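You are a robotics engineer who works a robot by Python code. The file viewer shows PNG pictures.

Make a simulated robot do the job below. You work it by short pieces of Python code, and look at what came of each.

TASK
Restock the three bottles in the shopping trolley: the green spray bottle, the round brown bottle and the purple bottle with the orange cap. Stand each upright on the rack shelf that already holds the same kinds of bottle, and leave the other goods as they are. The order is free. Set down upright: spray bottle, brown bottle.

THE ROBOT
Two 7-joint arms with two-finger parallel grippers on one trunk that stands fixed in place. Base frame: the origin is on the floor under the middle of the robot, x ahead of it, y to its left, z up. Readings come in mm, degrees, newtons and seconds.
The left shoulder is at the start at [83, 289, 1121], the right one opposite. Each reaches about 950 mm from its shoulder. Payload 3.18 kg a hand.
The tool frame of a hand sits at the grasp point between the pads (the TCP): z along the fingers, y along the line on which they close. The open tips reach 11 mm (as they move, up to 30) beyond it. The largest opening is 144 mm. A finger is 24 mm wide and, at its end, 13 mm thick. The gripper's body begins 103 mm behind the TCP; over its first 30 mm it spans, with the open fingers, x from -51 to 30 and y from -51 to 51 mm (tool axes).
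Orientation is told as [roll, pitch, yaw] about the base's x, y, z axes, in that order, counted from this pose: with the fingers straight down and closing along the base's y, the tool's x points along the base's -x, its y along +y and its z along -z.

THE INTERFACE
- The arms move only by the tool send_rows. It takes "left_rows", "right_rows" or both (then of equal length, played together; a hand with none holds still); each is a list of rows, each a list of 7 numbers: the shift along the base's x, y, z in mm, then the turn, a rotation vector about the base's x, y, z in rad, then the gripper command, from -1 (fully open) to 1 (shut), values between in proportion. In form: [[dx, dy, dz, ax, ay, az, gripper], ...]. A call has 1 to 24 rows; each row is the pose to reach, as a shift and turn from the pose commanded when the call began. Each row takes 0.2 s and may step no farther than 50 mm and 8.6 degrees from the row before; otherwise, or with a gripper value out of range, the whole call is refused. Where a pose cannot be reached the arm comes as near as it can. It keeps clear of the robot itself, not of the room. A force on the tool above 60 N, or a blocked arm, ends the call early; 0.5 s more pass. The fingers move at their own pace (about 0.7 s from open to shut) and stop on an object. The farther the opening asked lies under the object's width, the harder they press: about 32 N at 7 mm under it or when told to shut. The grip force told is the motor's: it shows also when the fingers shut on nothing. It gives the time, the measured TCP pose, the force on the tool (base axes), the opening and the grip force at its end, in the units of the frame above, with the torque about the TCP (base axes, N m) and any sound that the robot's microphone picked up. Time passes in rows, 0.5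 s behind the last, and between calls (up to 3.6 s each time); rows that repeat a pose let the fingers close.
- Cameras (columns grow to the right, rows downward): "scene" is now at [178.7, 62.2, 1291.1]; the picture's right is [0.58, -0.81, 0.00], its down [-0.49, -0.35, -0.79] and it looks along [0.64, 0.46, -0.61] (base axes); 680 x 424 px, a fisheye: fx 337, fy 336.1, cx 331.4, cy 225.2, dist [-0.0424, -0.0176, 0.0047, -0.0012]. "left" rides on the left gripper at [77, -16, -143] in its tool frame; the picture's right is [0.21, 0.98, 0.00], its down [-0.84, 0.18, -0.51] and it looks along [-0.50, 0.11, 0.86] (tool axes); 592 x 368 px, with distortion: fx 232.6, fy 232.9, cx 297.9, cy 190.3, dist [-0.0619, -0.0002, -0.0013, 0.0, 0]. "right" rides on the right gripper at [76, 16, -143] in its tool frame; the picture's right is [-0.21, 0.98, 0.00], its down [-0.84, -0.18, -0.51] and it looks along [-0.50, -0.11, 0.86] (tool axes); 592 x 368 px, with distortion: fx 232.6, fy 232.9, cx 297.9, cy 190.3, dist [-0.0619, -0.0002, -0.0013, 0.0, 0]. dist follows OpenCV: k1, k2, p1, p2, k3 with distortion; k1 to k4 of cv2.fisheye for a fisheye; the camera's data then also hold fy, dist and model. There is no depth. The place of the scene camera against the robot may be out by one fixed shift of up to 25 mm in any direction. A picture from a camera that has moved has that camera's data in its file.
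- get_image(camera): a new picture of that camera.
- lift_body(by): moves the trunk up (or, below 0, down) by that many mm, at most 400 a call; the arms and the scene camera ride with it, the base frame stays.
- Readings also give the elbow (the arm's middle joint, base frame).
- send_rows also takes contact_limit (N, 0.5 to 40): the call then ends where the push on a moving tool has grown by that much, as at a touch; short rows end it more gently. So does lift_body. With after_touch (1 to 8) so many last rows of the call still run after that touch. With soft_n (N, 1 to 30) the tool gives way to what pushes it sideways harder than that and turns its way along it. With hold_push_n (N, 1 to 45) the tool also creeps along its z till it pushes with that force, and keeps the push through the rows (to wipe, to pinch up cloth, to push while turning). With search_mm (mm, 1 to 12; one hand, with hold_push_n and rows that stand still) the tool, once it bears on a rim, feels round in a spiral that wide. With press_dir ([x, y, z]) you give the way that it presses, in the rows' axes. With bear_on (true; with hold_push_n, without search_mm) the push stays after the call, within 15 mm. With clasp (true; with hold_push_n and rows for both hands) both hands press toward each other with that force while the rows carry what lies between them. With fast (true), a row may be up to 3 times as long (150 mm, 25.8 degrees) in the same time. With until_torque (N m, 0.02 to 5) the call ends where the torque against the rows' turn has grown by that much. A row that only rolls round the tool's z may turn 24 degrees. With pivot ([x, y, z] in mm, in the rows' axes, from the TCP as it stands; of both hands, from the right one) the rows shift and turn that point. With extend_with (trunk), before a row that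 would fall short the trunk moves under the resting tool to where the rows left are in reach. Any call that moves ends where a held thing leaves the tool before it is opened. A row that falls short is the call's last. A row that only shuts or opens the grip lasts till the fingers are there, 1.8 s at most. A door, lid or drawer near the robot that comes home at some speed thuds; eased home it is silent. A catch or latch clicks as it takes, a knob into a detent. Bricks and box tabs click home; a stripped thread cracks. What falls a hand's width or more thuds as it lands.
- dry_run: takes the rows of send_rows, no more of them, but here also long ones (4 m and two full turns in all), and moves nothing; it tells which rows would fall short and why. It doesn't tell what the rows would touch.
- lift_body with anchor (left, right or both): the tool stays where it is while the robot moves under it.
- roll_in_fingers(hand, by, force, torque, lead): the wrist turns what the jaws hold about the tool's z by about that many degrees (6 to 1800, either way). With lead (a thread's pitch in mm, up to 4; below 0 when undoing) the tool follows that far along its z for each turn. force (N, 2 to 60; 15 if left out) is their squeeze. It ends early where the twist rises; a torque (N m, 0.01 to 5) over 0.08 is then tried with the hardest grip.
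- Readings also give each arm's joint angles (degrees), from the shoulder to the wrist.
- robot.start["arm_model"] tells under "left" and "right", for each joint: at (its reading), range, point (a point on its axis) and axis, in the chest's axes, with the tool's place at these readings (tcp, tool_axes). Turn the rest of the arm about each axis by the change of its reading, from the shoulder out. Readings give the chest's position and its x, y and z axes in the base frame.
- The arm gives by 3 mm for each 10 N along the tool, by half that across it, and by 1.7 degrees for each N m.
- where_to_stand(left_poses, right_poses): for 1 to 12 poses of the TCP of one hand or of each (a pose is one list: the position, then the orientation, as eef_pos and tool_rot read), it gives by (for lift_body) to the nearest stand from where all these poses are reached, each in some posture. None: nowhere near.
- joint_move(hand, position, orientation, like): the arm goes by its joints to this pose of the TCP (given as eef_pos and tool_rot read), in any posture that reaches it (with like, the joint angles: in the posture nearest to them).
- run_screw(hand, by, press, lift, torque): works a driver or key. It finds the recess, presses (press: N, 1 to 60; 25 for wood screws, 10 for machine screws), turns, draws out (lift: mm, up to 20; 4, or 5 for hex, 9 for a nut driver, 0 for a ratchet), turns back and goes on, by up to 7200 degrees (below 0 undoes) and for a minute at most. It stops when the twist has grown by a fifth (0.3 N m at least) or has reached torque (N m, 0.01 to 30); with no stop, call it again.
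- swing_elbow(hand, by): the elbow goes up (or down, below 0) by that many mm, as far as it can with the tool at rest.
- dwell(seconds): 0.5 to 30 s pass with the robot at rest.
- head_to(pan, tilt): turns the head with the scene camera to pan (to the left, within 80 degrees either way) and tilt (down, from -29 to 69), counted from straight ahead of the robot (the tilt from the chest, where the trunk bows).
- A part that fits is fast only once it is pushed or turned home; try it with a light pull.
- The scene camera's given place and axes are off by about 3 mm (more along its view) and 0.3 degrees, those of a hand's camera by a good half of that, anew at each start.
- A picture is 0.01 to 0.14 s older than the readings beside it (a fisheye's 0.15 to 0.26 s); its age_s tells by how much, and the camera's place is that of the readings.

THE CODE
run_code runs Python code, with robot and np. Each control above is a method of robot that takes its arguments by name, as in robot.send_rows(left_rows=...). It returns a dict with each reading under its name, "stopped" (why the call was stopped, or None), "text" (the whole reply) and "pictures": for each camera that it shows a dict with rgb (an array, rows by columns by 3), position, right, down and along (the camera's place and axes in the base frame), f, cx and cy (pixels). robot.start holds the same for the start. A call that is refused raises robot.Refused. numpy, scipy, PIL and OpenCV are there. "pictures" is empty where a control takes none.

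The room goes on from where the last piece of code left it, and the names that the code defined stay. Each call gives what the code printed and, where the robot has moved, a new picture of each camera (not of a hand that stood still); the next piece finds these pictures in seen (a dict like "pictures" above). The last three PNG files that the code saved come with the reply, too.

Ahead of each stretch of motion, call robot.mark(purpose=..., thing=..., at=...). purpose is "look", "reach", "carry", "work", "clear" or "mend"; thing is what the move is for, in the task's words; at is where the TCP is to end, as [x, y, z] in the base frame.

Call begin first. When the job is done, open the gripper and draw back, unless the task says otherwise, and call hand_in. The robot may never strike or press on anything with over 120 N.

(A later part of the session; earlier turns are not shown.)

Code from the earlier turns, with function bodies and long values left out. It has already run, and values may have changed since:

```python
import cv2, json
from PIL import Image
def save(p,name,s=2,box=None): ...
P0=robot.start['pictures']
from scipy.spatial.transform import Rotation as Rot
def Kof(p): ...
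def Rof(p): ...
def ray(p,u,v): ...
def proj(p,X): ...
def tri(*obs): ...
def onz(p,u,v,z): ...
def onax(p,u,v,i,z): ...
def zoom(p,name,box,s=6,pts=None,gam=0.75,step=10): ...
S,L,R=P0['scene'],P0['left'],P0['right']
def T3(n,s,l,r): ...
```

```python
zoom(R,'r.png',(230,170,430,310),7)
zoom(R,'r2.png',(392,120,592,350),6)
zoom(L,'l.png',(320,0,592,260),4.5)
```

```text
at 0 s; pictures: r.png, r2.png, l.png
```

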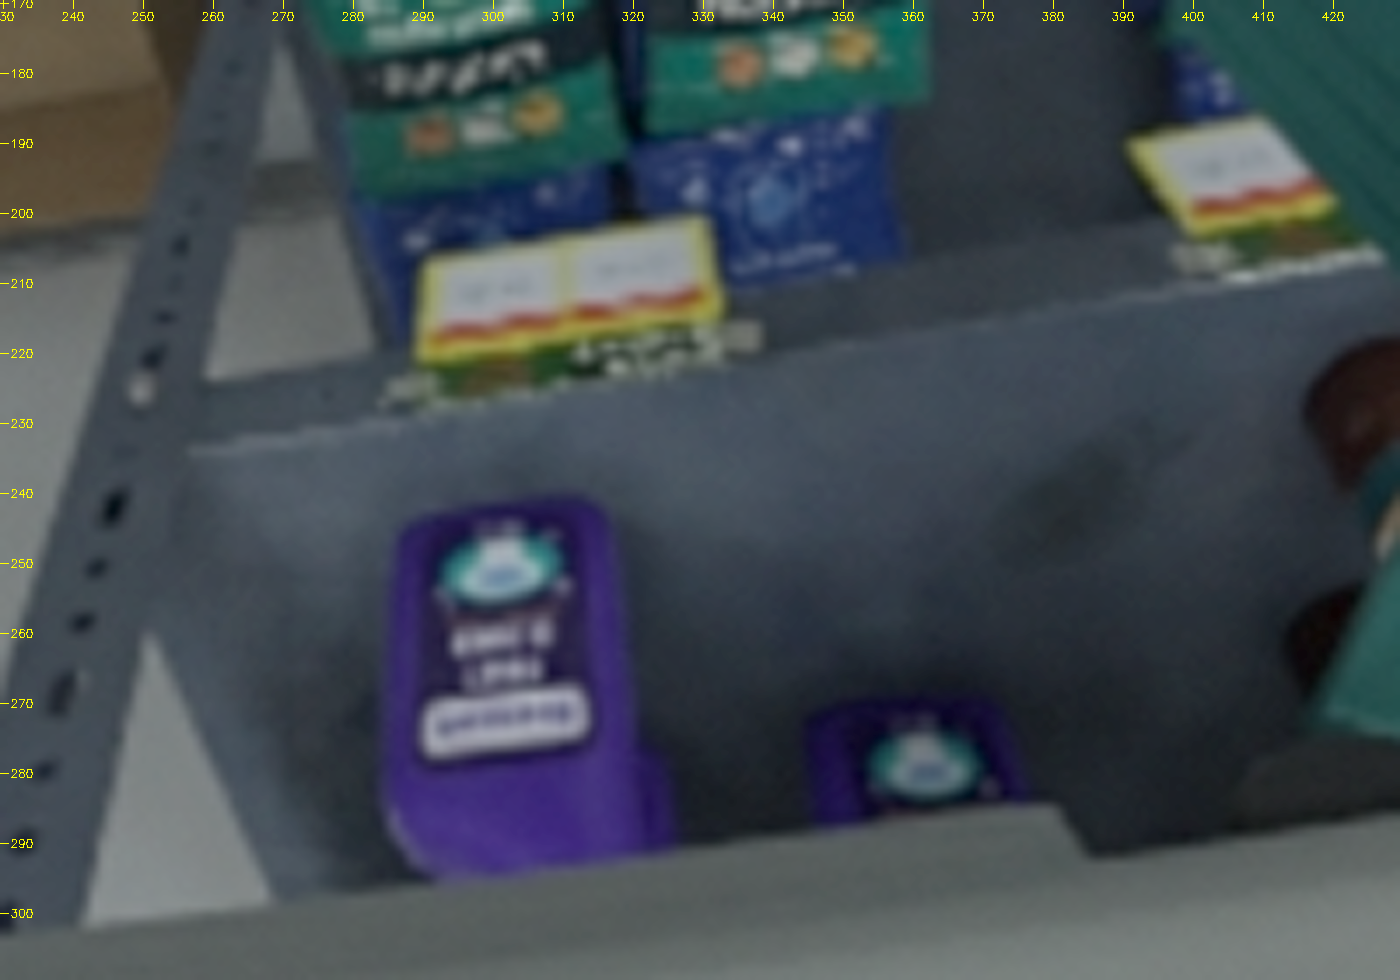

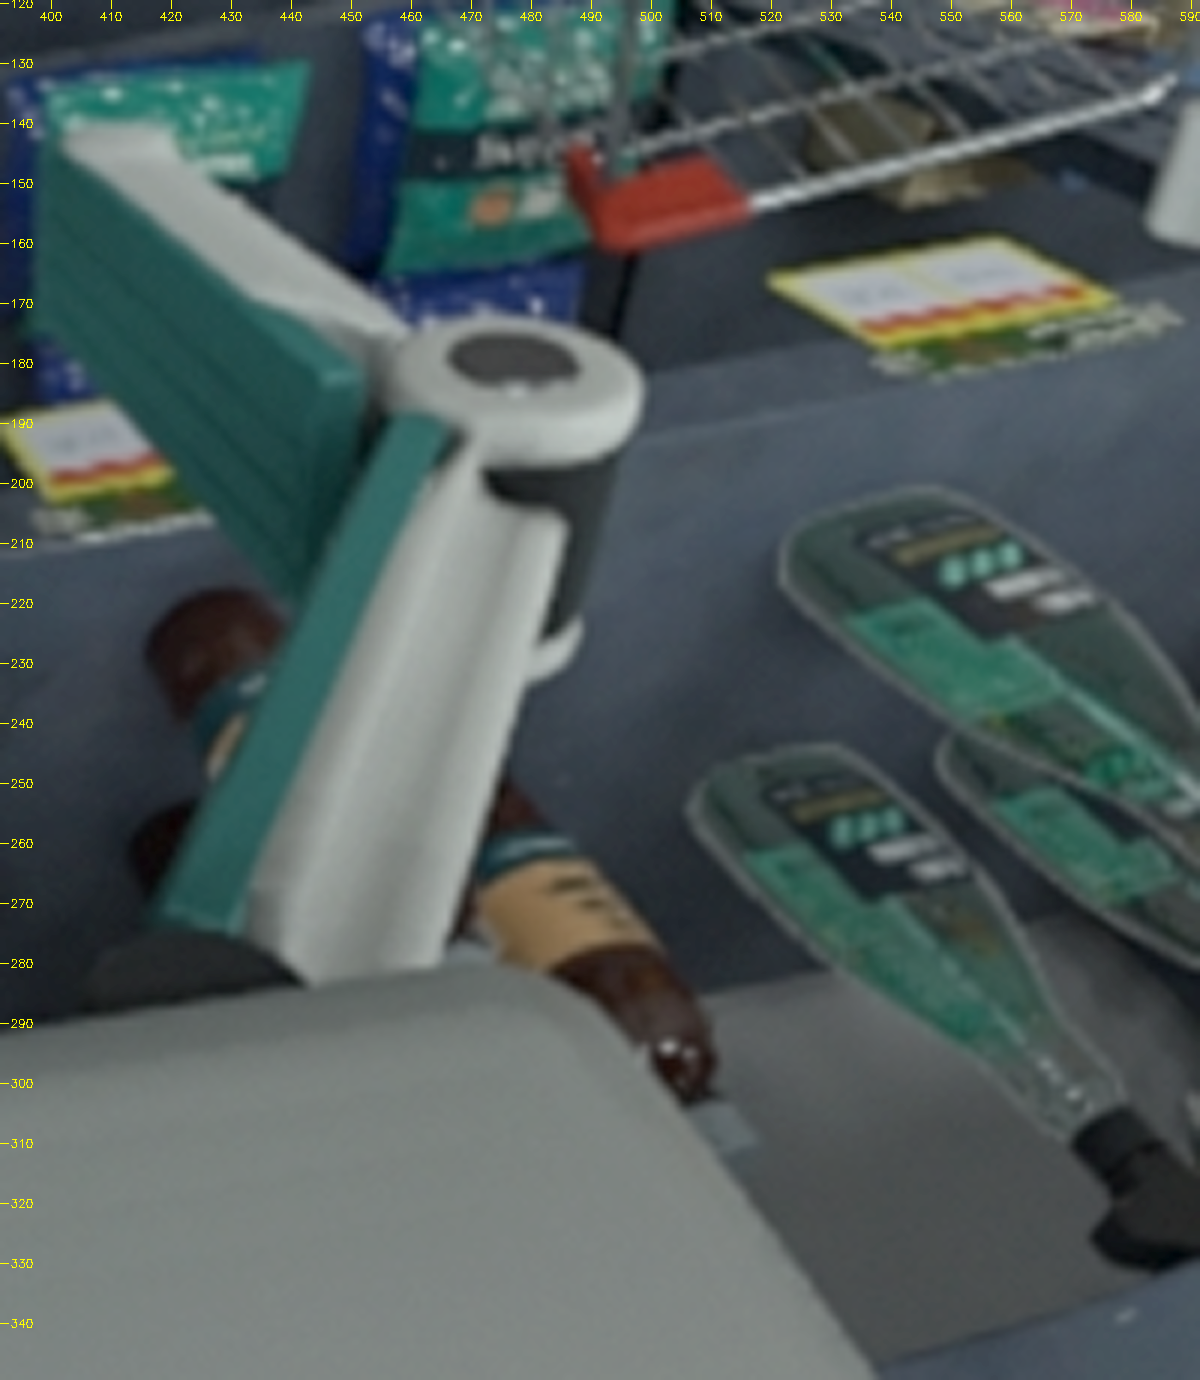

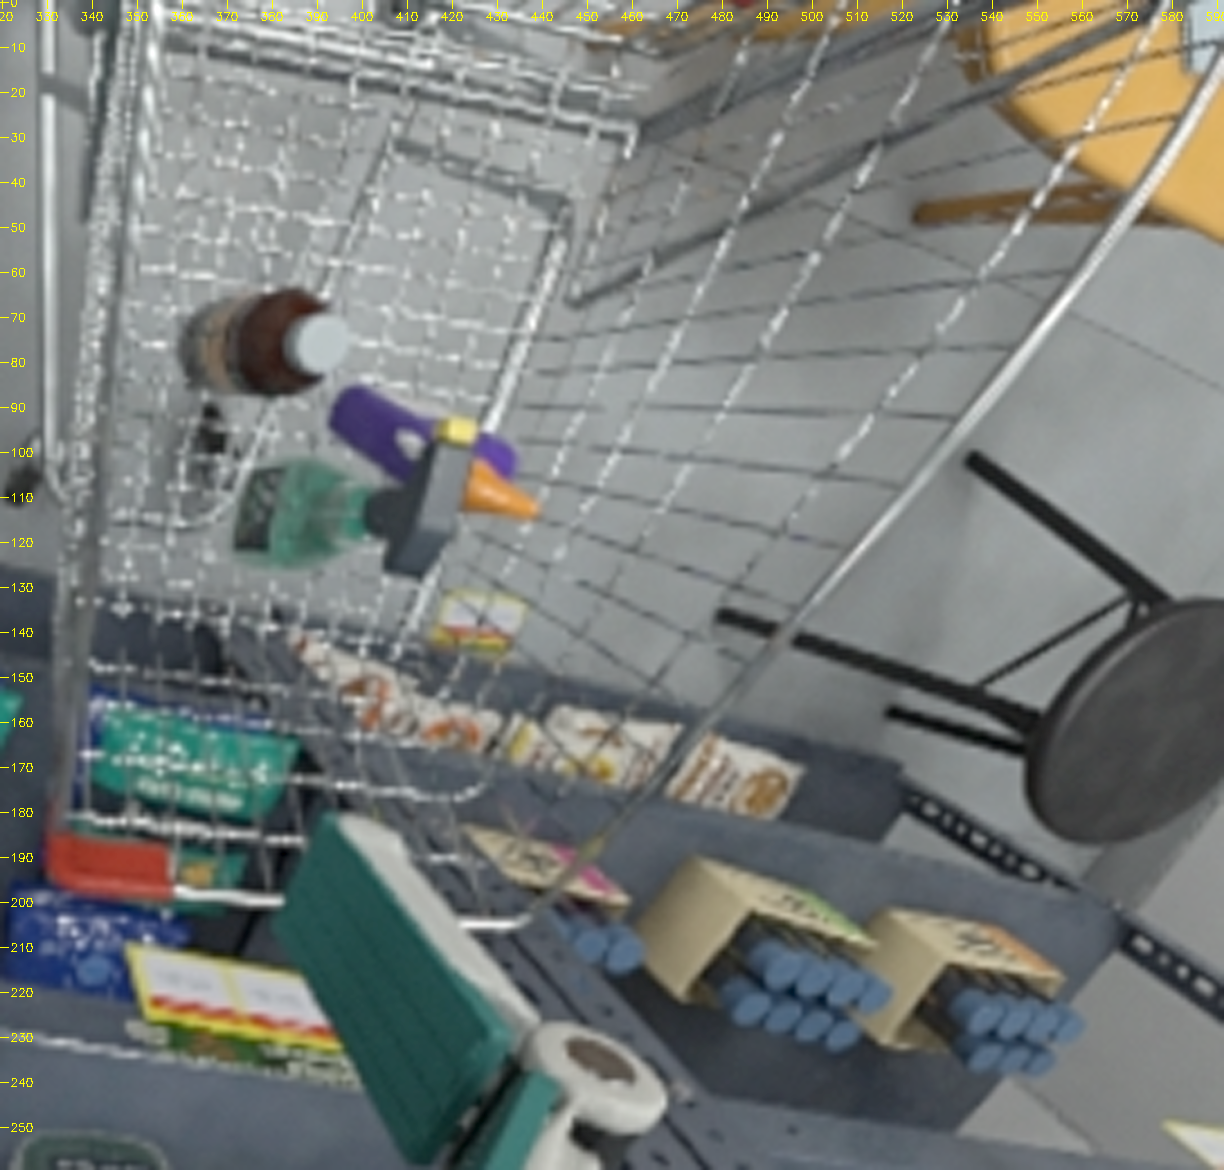

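```python
lm={'tagR br':((539.5,278),(84,161.5),(290,206)),
'tagR tr':((555,249),(63.5,174),(289,221)),
'tagM br':((396,217),(202,183.5),(390.5,190)),
'tagL br':((255,166),(347.5,209),(519.5,165)),
'tagL tr':((253,140),(352,226),(535,177)),
'icon':((559.5,193),(50,211),(301.5,252)),
'bolt':((604.5,277),(20,162),(249.5,225)),
'red top':((265,192),(333,196),(493,159)),
'red end':((246,185),(357,198),(517,154)),
'cap':((155,269),(391,76),(521,37.5)),
'noz':((141.5,232.5),(421.5,94.5),(558.5,43.5)),
'tip':((143,224),(439,113),(571,53))}
A=np.zeros((3,3));b=np.zeros(3)
for n,(s,l,r) in lm.items():
    X,e=tri((L,*l),(R,*r));print(n,X,e)
    o,d=ray(S,*s);M=np.eye(3)-np.outer(d,d);A+=M;b+=M@(X-o)
sh=np.linalg.solve(A,b);print('shift',sh)
def fixS(p):
    q=dict(p);q['position']=np.array(p['position'])+sh;return q
S1=fixS(S)
for n,(s,l,r) in lm.items():
    print(n,*tri((S1,*s),(L,*l),(R,*r)))
```

```text
tagR br [654.8 -40.7 908.3] [2.2 2.2]
tagR tr [660.4 -43.3 972.2] [0.5 0.5]
tagM br [656.9 263.5 910.4] [0.6 0.6]
tagL br [652.  647.1 913.1] [0. 0.]
tagL tr [665.2 653.2 966.9] [0.1 0.1]
icon [ 703.   -16.8 1055.7] [0.7 0.7]
bolt [ 653.2 -159.8  969.4] [0.5 0.5]
red top [660.5 619.2 840.8] [1.5 1.5]
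red end [647.6 685.6 854.4] [1. 1.]
cap [322.7 675.3 798.8] [0.3 0.3]
noz [343.2 737.  861. ] [0.4 0.4]
tip [374.7 815.6 833.3] [0.3 0.3]
shift [-13.1  -1.   -1.8]
tagR br [653.5 -39.3 911.6] [1.6 1.8 3.1]
tagR tr [658.7 -41.5 976.3] [2.3 1.6 1.8]
tagM br [656.5 263.1 912.5] [1.9 1.8 0.2]
tagL br [653.2 647.9 911.5] [0.6 0.1 0.7]
tagL tr [657.  645.9 979. ] [2.9 1.9 4.2]
icon [ 702.4  -16.4 1056.8] [0.8 1.2 0.4]
bolt [ 651.4 -156.9  972.8] [1.5 0.9 1.8]
red top [657.7 619.5 842.6] [4.3 3.2 1.9]
red end [651.8 691.4 844.7] [2.6 1.7 3.2]
cap [322.9 680.  788.9] [2. 1. 3.]
noz [343.6 741.2 854.5] [1.2 0.8 1.9]
tip [376.4 822.4 823.6] [2.5 1.3 2.6]
at 0 s; pictures: none, as the robot has not moved
```

```python
for p,n,pts in [(S1,'S',[(270,133.5),(300,141.5),(335,152),(420,180),(575,244),(600,253)]),(L,'L',[(175,204.5),(260,219),(330,231)]),(R,'R',[(258,234.3),(360,217),(400,210),(510,189.5)])]:
    for uv in pts: print(n,uv,onax(p,*uv,0,656))
zs=1010
for n,uv in {'spray front L':(263,119),'spray front R':(291,122),'spray front mid':(278,123),'spray back':(318,107),'brown front':(387,155),'brown backL':(365,122),'brown backR':(416,135),'purple back L':(478,151),'purple back R':(511,162),'purple front L':(535,206),'purple front R':(571,219.5),'shelf back':(340,89),'shelf back2':(450,116),'post':(195,113)}.items():
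    print(n,onz(S1,*uv,zs))
print('upper tag',onax(S1,506,17,0,656),onax(S1,586,46,0,656),onax(S1,590,15,0,656),onax(S1,612,25,0,656), onax(S1,206,15,0,656))
print('upper shelf edge R',onax(R,540,347,0,656),onax(R,590,331,0,656))
```

```text
S (270, 133.5) [ 656.   584.2 1011.6]
S (300, 141.5) [ 656.   494.8 1011.9]
S (335, 152) [ 656.   405.3 1011. ]
S (420, 180) [ 656.   225.6 1009.7]
S (575, 244) [ 656.   -71.2 1005.4]
S (600, 253) [ 656.  -123.7 1010.2]
L (175, 204.5) [ 656.   241.2 1012.9]
L (260, 219) [ 656.   426.7 1011.5]
L (330, 231) [ 656.   587.6 1012.3]
R (258, 234.3) [ 656.  -128.1 1013.4]
R (360, 217) [ 656.   149.8 1012.2]
R (400, 210) [ 656.   253.9 1012.1]
R (510, 189.5) [ 656.   542.8 1010.9]
spray front L [ 723.8  678.3 1010. ]
spray front R [ 742.5  598.  1010. ]
spray front mid [ 720.5  621.2 1010. ]
spray back [ 878.7  619.9 1010. ]
brown front [ 708.3  318.2 1010. ]
brown backL [ 847.1  450.4 1010. ]
brown backR [ 850.5  315.9 1010. ]
purple back L [ 869.7  169.6 1010. ]
purple back R [ 873.5   89.9 1010. ]
purple front L [ 715.3   17.2 1010. ]
purple front R [ 722.9  -60.  1010. ]
shelf back [1090.3  690.8 1010. ]
shelf back2 [1066.7  299.4 1010. ]
post [ 673.4  929.3 1010. ]
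upper tag [ 656.   123.1 1312.5] [ 656.     1.6 1308.8] [ 656.    -1.6 1359. ] [ 656.   -37.7 1359.2] [ 656.   791.3 1306.7]
upper shelf edge R [ 656.   326.9 1366.7] [ 656.   411.9 1367.1]
at 0 s; pictures: none, as the robot has not moved
```

```python
def plane(p,a,b):
    o,d1=ray(p,*a);_,d2=ray(p,*b);n=np.cross(d1,d2);n/=np.linalg.norm(n);return n,n@o
def line(planes,xs):
    for x in xs:
        A=np.array([n[1:] for n,c in planes]);b=np.array([c-n[0]*x for n,c in planes])
        print('  ',x,np.linalg.lstsq(A,b,rcond=None)[0])
print('near rim');line([plane(S1,(240,210),(140,274)),plane(L,(335.5,160),(345,50)),plane(R,(499.5,105),(507.5,15))],[0,100,200,300,400,600])
print('far rim');line([plane(S1,(180,170),(115,188)),plane(L,(460,176),(570,48))],[0,100,200,300,400,600])
print('cap brown shelf',onax(S1,393,51,0,738),onax(S1,368,40,0,878),onax(S1,419,47,0,882))
print('spray top',onax(S1,272,14,0,745),onax(S1,316,12,0,900),'noz',onax(S1,256,19,0,745),onax(S1,300,15,0,900), 'back-left',onax(S1,280,14,0,900))
print('purple tip',onax(S1,589,87,0,742),onax(S1,514,54,0,893),onax(S1,580,78,0,893))
print(proj(S1,[[656,263,1309],[656,385,1309],[656,650,1309],[656,500,1360],[656,300,1360]]))
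zoom(S1,'s.png',(0,0,300,424),3,step=20)
zoom(S1,'s2.png',(140,0,290,130),8)
```

```text
near rim
   0 [453.6 990.8]
   100 [478.3 967.6]
   200 [503.1 944.5]
   300 [527.9 921.3]
   400 [552.7 898.1]
   600 [602.2 851.8]
far rim
   0 [977.3 975. ]
   100 [969.3 954.3]
   200 [961.3 933.6]
   300 [953.4 912.8]
   400 [945.4 892.1]
   600 [929.4 850.6]
cap brown shelf [ 738.   334.4 1213.2] [ 878.   467.7 1214.6] [ 882.   339.7 1213.6]
spray top [ 745.   647.7 1285.9] [ 900.   639.5 1284.6] noz [ 745.   704.2 1276.2] [ 900.   695.4 1276.8] back-left [ 900.   771.7 1283.1]
purple tip [ 742.   -24.3 1244.4] [ 893.   128.7 1245.3] [ 893.   -22.8 1243.5]
[[414.2   3.4]
 [345.6  -0. ]
 [241.8   7.7]
 [293.3 -21.8]
 [392.5 -26.9]]
at 0 s; pictures: s.png, s2.png
```

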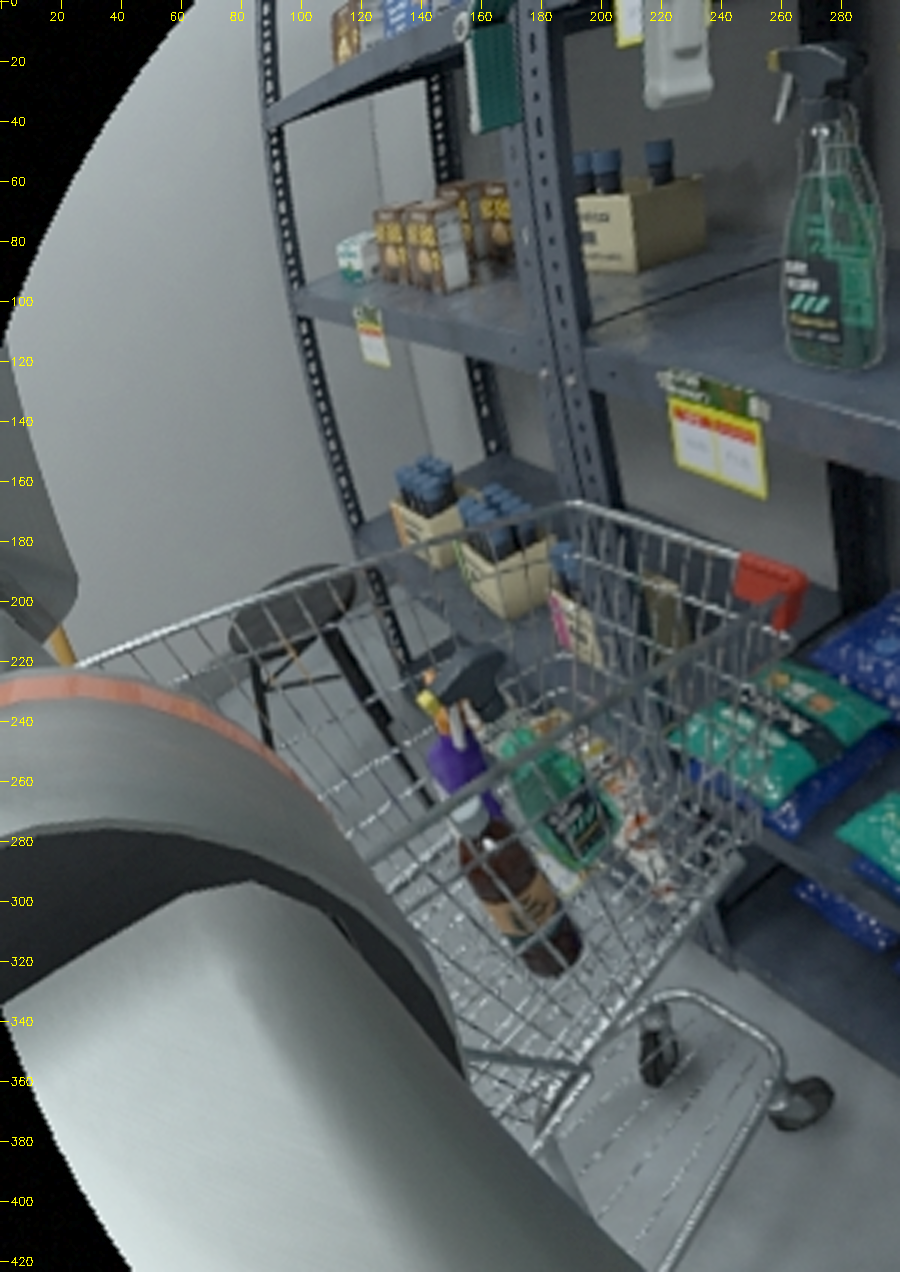

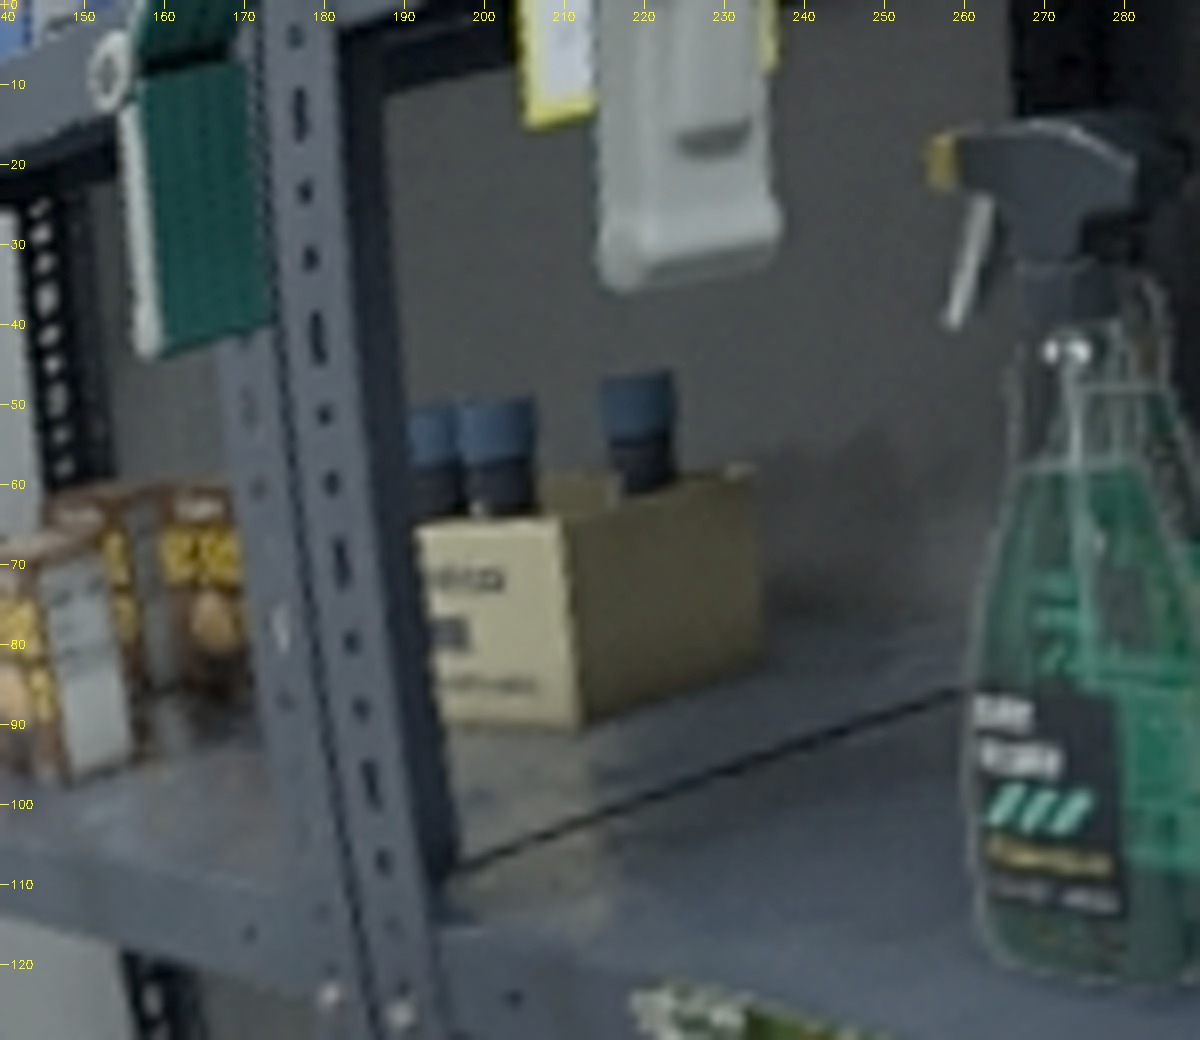

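```python
def prof(name,x,pts):
    print(name)
    for uv in pts:
        X=onax(S1,*uv,0,x);print('   ',uv,'y %.0f h %.0f'%(X[1],X[2]-1011.5))
prof('purple front',742,[(534,200),(573,216),(595,152),(588,137),(577,115),(577,108),(561,103),(557,115),(548,150),(562,94),(578,100),(589,87),(572,87)])
prof('spray back',900,[(303,100),(332,100),(302,75),(331,75),(308,52),(324,52),(309,40),(324,40),(311,33),(321.5,33),(311,25),(321.5,25),(328,19),(320,12),(300,13),(302,34),(306,34),(309,21)])
print('brown')
o=S1['position']
for l,r in [((372,145),(402,147)),((373,110),(406,112)),((374,85),(408,87)),((377,73),(405,74)),((385,63),(399,64)),((384,56),(401.5,57))]:
    d1=ray(S1,*l)[1];d2=ray(S1,*r)[1];dm=(d1+d2)/2;t=(738-o[0])/dm[0]
    print('  dia %.0f'%(np.linalg.norm(d1-d2)*t),o+dm*t-[0,0,1011.5])
print('trolley')
for n,uv in {'pb1':(393,94),'pb2':(398,86),'pb3':(410,106),'spray b1':(371.5,122),'spray b2':(375,103.5),'brown b':(359,76),'floor rear near':(355,10),'floor rear far':(460,31),'floor front near':(342,133),'floor far':(447,66)}.items():print(n,onz(L,*uv,592))
print('purple shoulder',onz(L,433,101,592+145),onz(R,552,44,592+145),onz(S1,143,253,592+145))
print('spray collar',tri((L,405,112),(R,541,65.5),(S1,162,234)))
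print('spray rear',tri((L,409,127.5),(R,553.5,74.5)))
```

```text
purple front
    (534, 200) y 21 h -4
    (573, 216) y -65 h -3
    (595, 152) y -63 h 129
    (588, 137) y -43 h 149
    (577, 115) y -13 h 177
    (577, 108) y -10 h 189
    (561, 103) y 20 h 187
    (557, 115) y 23 h 164
    (548, 150) y 24 h 97
    (562, 94) y 22 h 202
    (578, 100) y -9 h 203
    (589, 87) y -24 h 233
    (572, 87) y 6 h 221
spray back
    (303, 100) y 692 h 3
    (332, 100) y 587 h 20
    (302, 75) y 693 h 81
    (331, 75) y 591 h 92
    (308, 52) y 669 h 153
    (324, 52) y 614 h 157
    (309, 40) y 665 h 189
    (324, 40) y 614 h 191
    (311, 33) y 657 h 211
    (321.5, 33) y 622 h 211
    (311, 25) y 657 h 234
    (321.5, 25) y 621 h 235
    (328, 19) y 600 h 253
    (320, 12) y 626 h 273
    (300, 13) y 695 h 271
    (302, 34) y 689 h 207
    (306, 34) y 675 h 207
    (309, 21) y 664 h 246
brown
  dia 61 [738.  333.9   3.4]
  dia 64 [738.  334.3  79.7]
  dia 65 [738.  334.6 131.4]
  dia 53 [738.  336.1 156.5]
  dia 26 [738.  335.2 176.6]
  dia 32 [738.  334.4 190.8]
trolley
pb1 [371.8 780.4 592. ]
pb2 [344.1 787.1 592. ]
pb3 [395.  854.7 592. ]
spray b1 [477.7 742.  592. ]
spray b2 [415.  731.4 592. ]
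brown b [344.7 649.1 592. ]
floor rear near [175.2 580.5 592. ]
floor rear far [145.3 916.1 592. ]
floor front near [538.8 650.7 592. ]
floor far [247.5 922.2 592. ]
purple shoulder [355.  842.7 737. ] [357.6 842.8 737. ] [347.1 829.2 737. ]
spray collar (array([396. , 736.7, 818.2]), array([2.1, 5.2, 3.3]))
spray rear (array([422. , 742.8, 857.7]), array([0.3, 0.3]))
at 0 s; pictures: none, as the robot has not moved
```

```python
def axis(planes):
    N=np.array([n for n,c in planes]);u,s,vt=np.linalg.svd(N);d=vt[-1];d*=np.sign(d[2]);print('dir',d*1000,'lean x %.1f y %.1f'%(np.degrees(np.arctan2(d[0],d[2])),np.degrees(np.arctan2(d[1],d[2]))),s)
    for z in (590,690,790):
        print('  ',z,np.linalg.lstsq(N[:,:2],np.array([c-n[2]*z for n,c in planes]),rcond=None)[0])
axis([plane(S1,(155,269),(184,317)),plane(L,(391,76),(368,76)),plane(R,(521,37.5),(474,44.5))])
axis([plane(S1,(162,234),(198,280)),plane(L,(405,113),(376,114)),plane(R,(541,65),(491,75))])
print(tri((S1,194,287),(L,374.5,104),(R,490.5,67)))
print(tri((S1,204,276),(L,372,121.5),(R,492,81)))
zoom(S1,'s.png',(130,210,220,335),10,gam=.6)
zoom(L,'l.png',(350,55,450,135),12,gam=.9)
zoom(R,'r.png',(460,20,580,95),12,gam=.7)
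```

```text
dir [-76.5  -3.3 997.1] lean x -4.4 y -0.2 [1.7 0.3 0. ]
   590 [338.2 679.8]
   690 [330.5 679.4]
   790 [322.9 679.1]
dir [-238.1   38.   970.5] lean x -13.8 y 2.2 [1.7 0.3 0. ]
   590 [452.  735.7]
   690 [427.5 739.6]
   790 [402.9 743.5]
(array([416.3, 720.4, 622.8]), array([3.8, 2.6, 4.6]))
(array([468.9, 736.4, 617.3]), array([3.7, 3.3, 5.4]))
at 0 s; pictures: s.png, l.png, r.png
```

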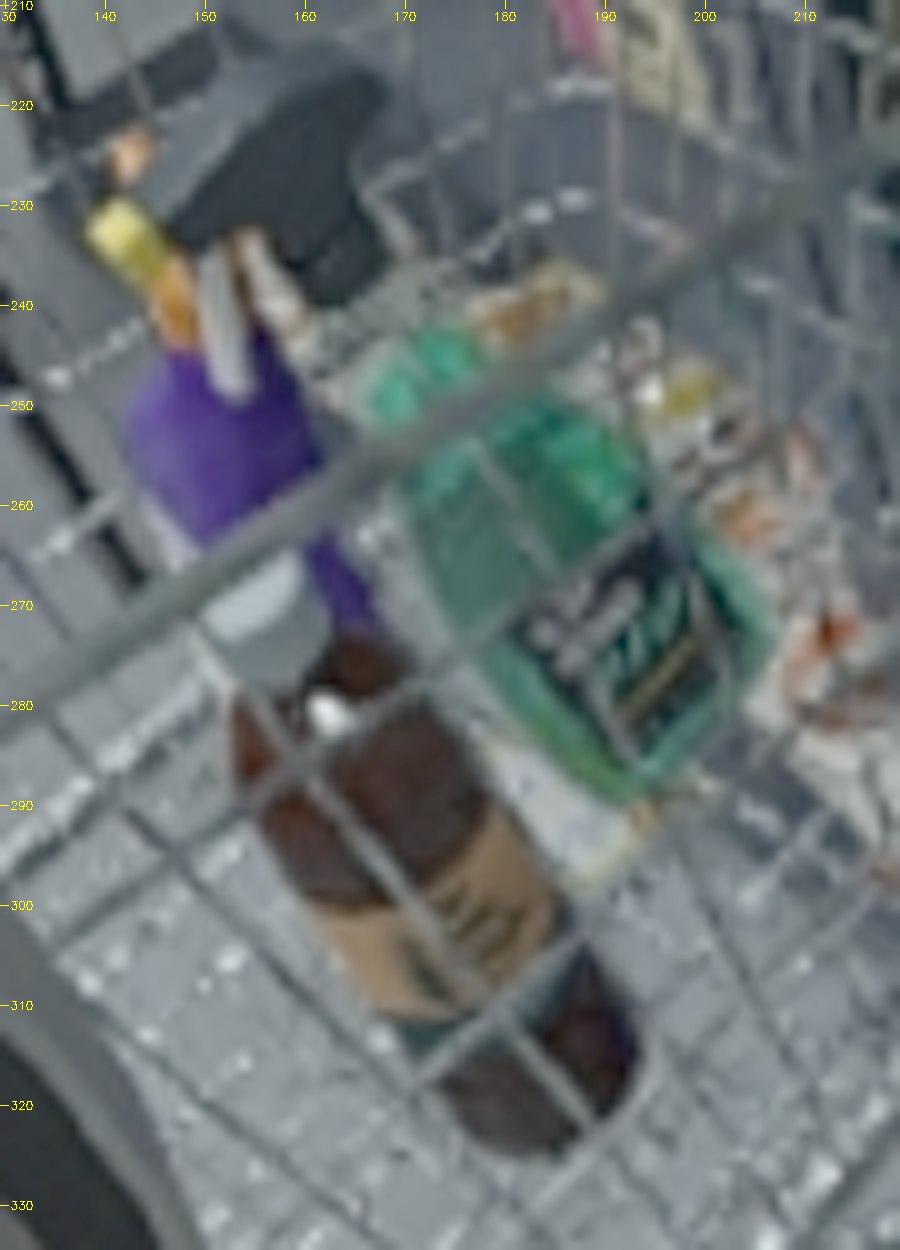

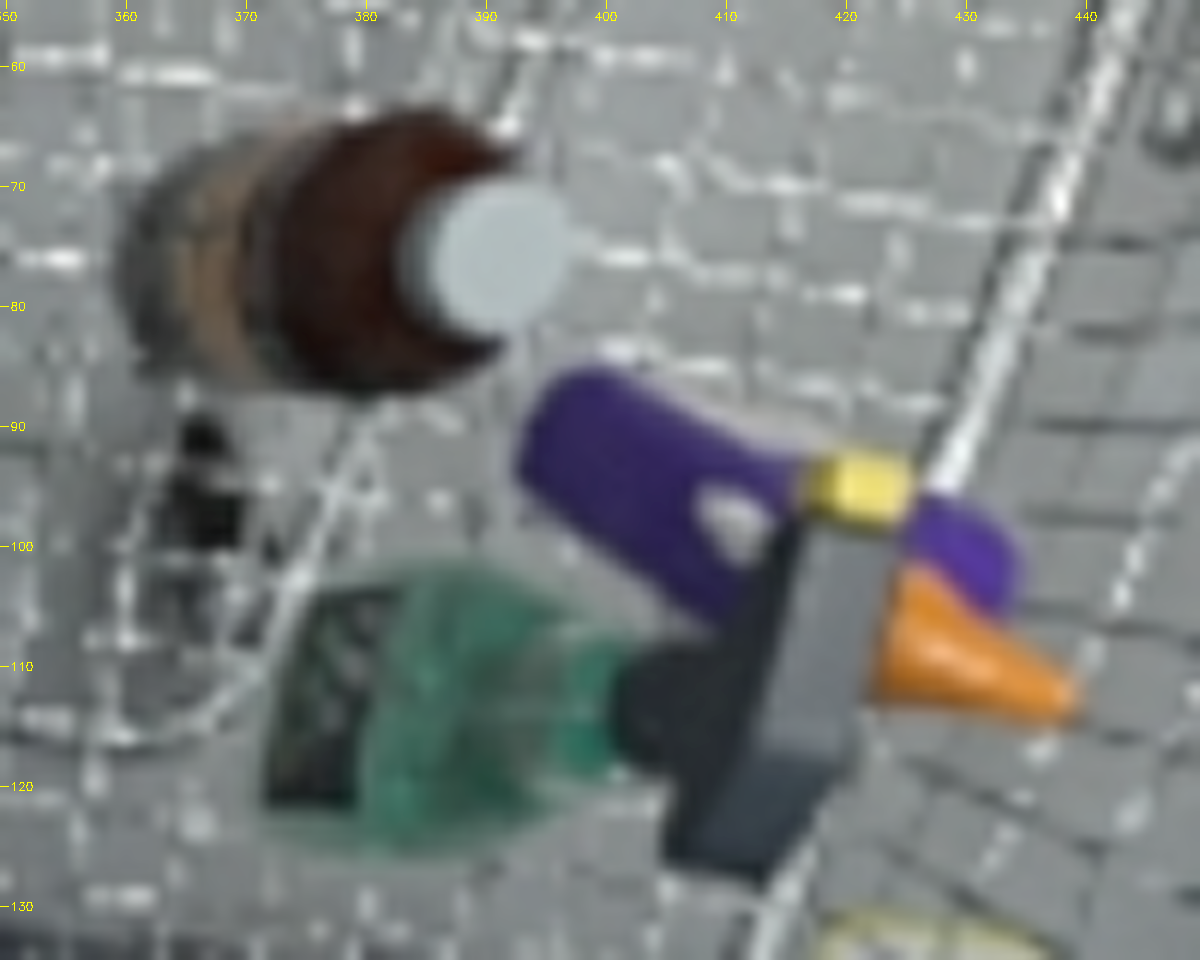

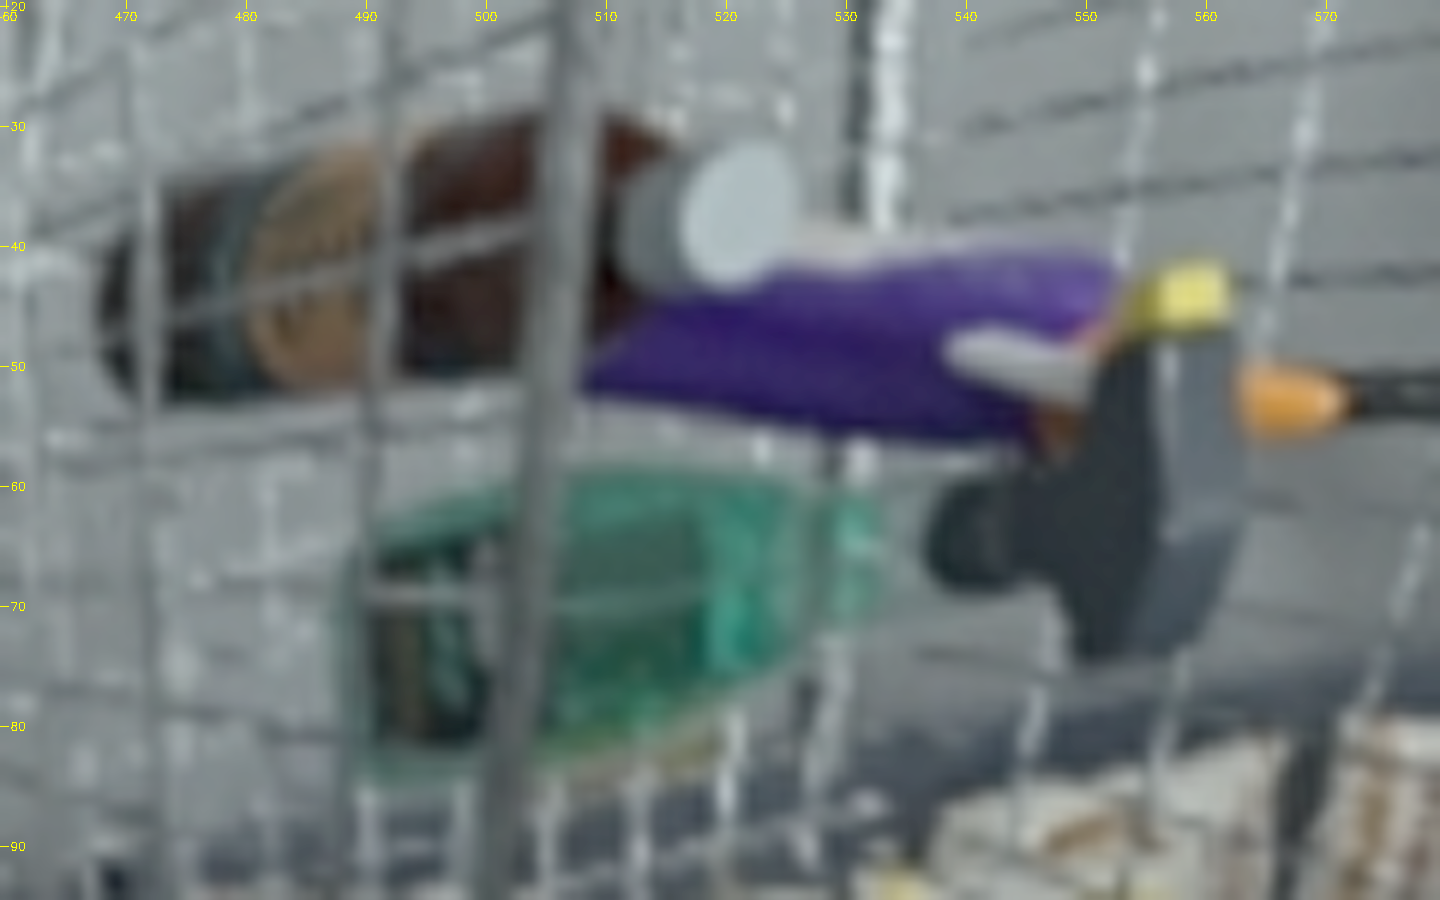

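```python
for uv in [(463,29),(490,17),(525,3),(447,66),(510,35),(570,5),(590,14),(437,205)]:
    o,d=ray(L,*uv)
    # far wall y = 920+0.13*(z-585)
    t=(920+0.13*(o[2]-585)-o[1])/(d[1]-0.13*d[2]);print(uv,o+t*d)
zoom(L,'l.png',(320,0,592,70),5,gam=.9)
R0=np.diag([-1.,1,-1])
def Rm(rpy): return Rot.from_euler('xyz',rpy,degrees=True).as_matrix()@R0
def rpyof(M): return Rot.from_matrix(M@R0.T).as_euler('xyz',degrees=True)
AM=robot.start['arm_model']
def fk(q,st,side='left'):
    m=AM[side];P=np.array(m['point'],float);Ax=np.array(m['axis'],float);Rc=np.eye(3);tc=np.zeros(3);pts=[]
    for i in range(7):
        p=Rc@P[i]+tc;a=Rc@Ax[i];pts.append(p)
        Ri=Rot.from_rotvec(a/np.linalg.norm(a)*np.radians(q[i]-m['at'][i])).as_matrix()
        Rc=Ri@Rc;tc=Ri@(tc-p)+p
    pts.append(Rc@np.array(m['tcp'])+tc)
    C=np.array(st['chest axes']).T;c=np.array(st['chest position'])
    return np.array(pts)@C.T+c, C@Rc@np.array(m['tool_axes']).T
st=robot.start
print(fk(st['left_joint angles'],st))
for pose in [[330,679,730,0,-50,0],[400,740,790,0,-60,10],[368,820,705,0,-50,-15],[735,450,1150,0,-45,0],[740,135,1125,0,-45,-10],[735,545,1206,0,-50,0]]:
    print(pose,robot.where_to_stand(left_poses=[pose])['text'])
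```

```text
(463, 29) [138.4 921.3 595. ]
(490, 17) [110.  932.7 683.1]
(525, 3) [ 81.9 945.  777.2]
(447, 66) [247.7 921.2 593.9]
(510, 35) [156.1 944.7 775. ]
(570, 5) [ 89.1 960.4 896. ]
(590, 14) [104.3 967.4 949.2]
(437, 205) [631.2 952.1 832.2]
(array([[  83.3,  215.6, 1121.9],
       [  83.3,  288.6, 1121.9],
       [  77.2,  355. , 1208.4],
       [  92.6,  503.5, 1417.2],
       [ 191.2,  502.7, 1470.2],
       [ 407.3,  460.1, 1531. ],
       [ 407.4,  460.1, 1476. ],
       [ 407.5,  460.1, 1280. ]]), array([[-1.,  0.,  0.],
       [ 0.,  1., -0.],
       [-0., -0., -1.]]))
[330, 679, 730, 0, -50, 0] by: 0.0
[400, 740, 790, 0, -60, 10] by: 0.0
[368, 820, 705, 0, -50, -15] by: -200.0
[735, 450, 1150, 0, -45, 0] by: 0.0
[740, 135, 1125, 0, -45, -10] by: 0.0
[735, 545, 1206, 0, -50, 0] by: 100.0
at 0 s; pictures: scene, l.png
```

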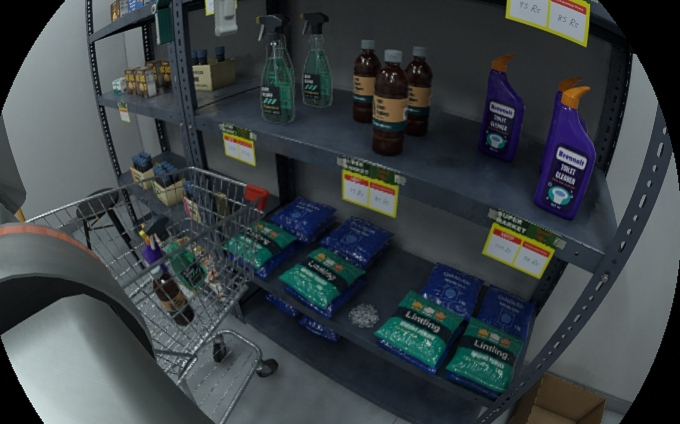

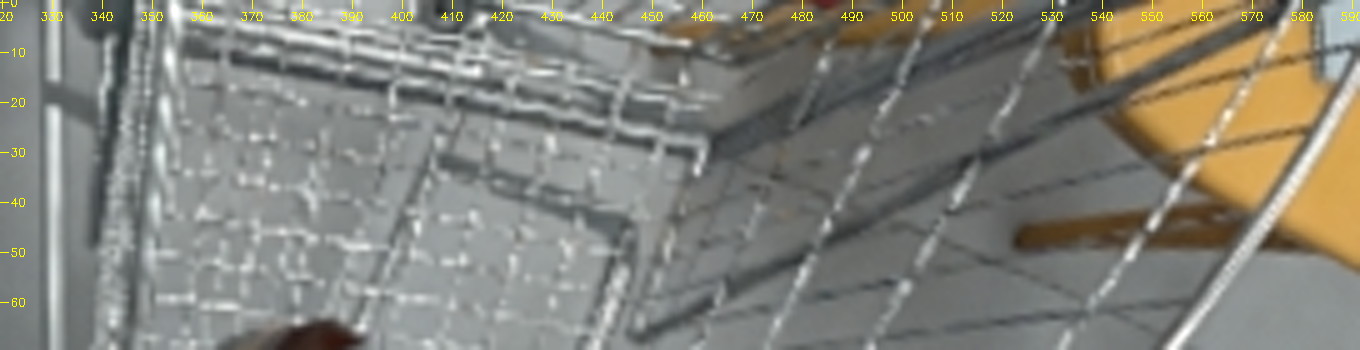

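```python
from scipy.optimize import least_squares
lo=np.array(AM['left']['range'])[:,0];hi=np.array(AM['left']['range'])[:,1]
def ik(pos,rpy,q0,st,w=0.02):
    Rt=Rm(rpy)
    def f(q):
        P,M=fk(q,st);return np.r_[P[-1]-pos,Rot.from_matrix(M@Rt.T).as_rotvec()*300,w*(q-q0)]
    r=least_squares(f,np.clip(q0,lo+1.1,hi-1.1),bounds=(lo+1,hi-1));P,M=fk(r.x,st)
    return r.x,np.linalg.norm(r.fun[:6]),P
def rows_to(cur,wps,grip):
    p0,R_0=cur;out=[]
    for (p,rpy),g in zip(wps,grip):
        out.append([*(np.array(p)-p0),*Rot.from_matrix(Rm(rpy)@R_0.T).as_rotvec(),g])
    return [[float(x) for x in r] for r in out]
cur=(np.array(st['left_eef_pos']),Rm(st['left_tool_rot']))
for seq in ([([200,660,1150],[0,0,0]),([230,679,950],[0,-45,0]),([330,679,730],[0,-50,0]),([330,679,1050],[0,-50,0]),([560,500,1170],[0,-45,0]),([735,450,1150],[0,-45,0])],
            [([200,660,1150],[0,0,0]),([250,800,950],[0,-45,-10]),([368,820,705],[0,-50,-15]),([330,800,1050],[0,-50,0]),([560,300,1150],[0,-45,-10]),([740,135,1125],[0,-45,-10])],
            [([200,660,1150],[0,0,0]),([250,740,950],[0,-45,0]),([400,740,790],[0,-60,0]),([330,740,1150],[0,-55,0]),([560,545,1220],[0,-50,0]),([735,545,1206],[0,-50,0])]):
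    print(robot.dry_run(left_rows=rows_to(cur,seq,[-1]*len(seq)))['text'])
    q=np.array(st['left_joint angles'])
    for p,r in seq:
        q,e,P=ik(np.array(p),r,q,st);print(p,r,q,'err %.1f'%e,'elbow',P[3],'wrist',P[5])
```

```text
left hand would fall short: row 2, 3, 4, 5, 6 (row 2: joint 2 at its end (1 is at the shoulder); short by 8.0 mm and 2.0 degrees; another posture of the arm reaches the last pose; with extend_with the robot looks for a place from which the rows are in reach)
[200, 660, 1150] [0, 0, 0] [ 53.7 144.5 -40.1 104.4 -91.2 119.4 118. ] err 0.0 elbow [ -99.5  516.1 1341.5] wrist [ 200.   659.9 1401. ]
[230, 679, 950] [0, -45, 0] [ 166.1  146.   -85.1  121.  -163.   154.7   86.8] err 12.3 elbow [-30.5 517.9 861.4] wrist [  59.1  687.4 1139. ]
[330, 679, 730] [0, -50, 0] [ 131.5  146.  -128.6  109.3 -102.3   46.2  126. ] err 0.0 elbow [-149.5  512.3  951.1] wrist [137.7 679.  891.3]
[330, 679, 1050] [0, -50, 0] [115.4 134.9 -77.9 120.1 -98.2  80.1 142.1] err 0.0 elbow [-144.1  568.1 1062.4] wrist [ 137.7  679.  1211.3]
[560, 500, 1170] [0, -45, 0] [  78.7   77.1  -25.3  114.8 -139.6  116.3  171. ] err 0.1 elbow [ 181.6  640.3 1115.5] wrist [ 382.5  500.  1347.5]
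[735, 450, 1150] [0, -45, 0] [  90.5   51.7  -41.6   89.5 -156.1  111.1  167.8] err 0.0 elbow [ 326.   561.3 1108.6] wrist [ 557.5  450.  1327.4]
left hand would fall short: row 5, 6 (row 5: joint 1, 7 at its end (1 is at the shoulder); short by 206.0 mm and 4.0 degrees; another posture of the arm reaches the last pose; with extend_with the robot looks for a place from which the rows are in reach)
[200, 660, 1150] [0, 0, 0] [ 53.7 144.5 -40.1 104.4 -91.2 119.4 118. ] err 0.0 elbow [ -99.5  516.1 1341.5] wrist [ 200.   659.9 1401. ]
[250, 800, 950] [0, -45, -10] [103.  133.4 -89.1  89.3 -77.8  81.   96.4] err 0.0 elbow [-143.5  574.5 1107.2] wrist [  75.2  830.7 1127.5]
[368, 820, 705] [0, -50, -15] [  95.5   95.2 -146.    58.1    6.7   59.    41.4] err 0.1 elbow [  65.8  652.6 1097.1] wrist [182.3 869.6 866.5]
[330, 800, 1050] [0, -50, 0] [ 39.3 139.6 -75.5  94.4   1.6  50.4  77. ] err 0.0 elbow [ -39.4  547.5 1348.4] wrist [ 137.7  799.9 1211.4]
[560, 300, 1150] [0, -45, -10] [ 14.2 146.    1.7 122.1 -36.8  28.6 171. ] err 59.6 elbow [  87.8  491.3 1425.7] wrist [ 398.5  398.9 1331.9]
[740, 135, 1125] [0, -45, -10] [-36.6 146.   49.6  82.1 -60.6  48.7 171. ] err 133.0 elbow [ 323.   472.4 1327.5] wrist [ 617.6  308.1 1317.8]
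every row is in reach
[200, 660, 1150] [0, 0, 0] [ 53.7 144.5 -40.1 104.4 -91.2 119.4 118. ] err 0.0 elbow [ -99.5  516.1 1341.5] wrist [ 200.   659.9 1401. ]
[250, 740, 950] [0, -45, 0] [106.7 143.5 -88.9 110.4 -86.8  71.  121.4] err 0.0 elbow [-188.4  530.  1086.2] wrist [  72.5  739.9 1127.5]
[400, 740, 790] [0, -60, 0] [ 140.6  138.2 -126.8   98.2  -90.6   46.8  117.5] err 0.0 elbow [-95.2 549.8 939.4] wrist [182.6 739.9 915.5]
[330, 740, 1150] [0, -55, 0] [112.1 126.1 -64.3 103.1 -95.6  90.  133.2] err 0.0 elbow [-106.4  599.2 1091.9] wrist [ 124.4  739.9 1293.9]
[560, 545, 1220] [0, -50, 0] [ 117.6   84.4  -64.4  108.  -126.8  103.1  170.9] err 0.0 elbow [ 139.6  648.  1154.9] wrist [ 367.7  545.  1381.3]
[735, 545, 1206] [0, -50, 0] [ 112.4   62.6  -68.    78.9 -130.8   90.7  167.9] err 0.0 elbow [ 268.6  598.4 1177.8] wrist [ 542.7  545.  1367.3]
at 0 s; pictures: scene
```

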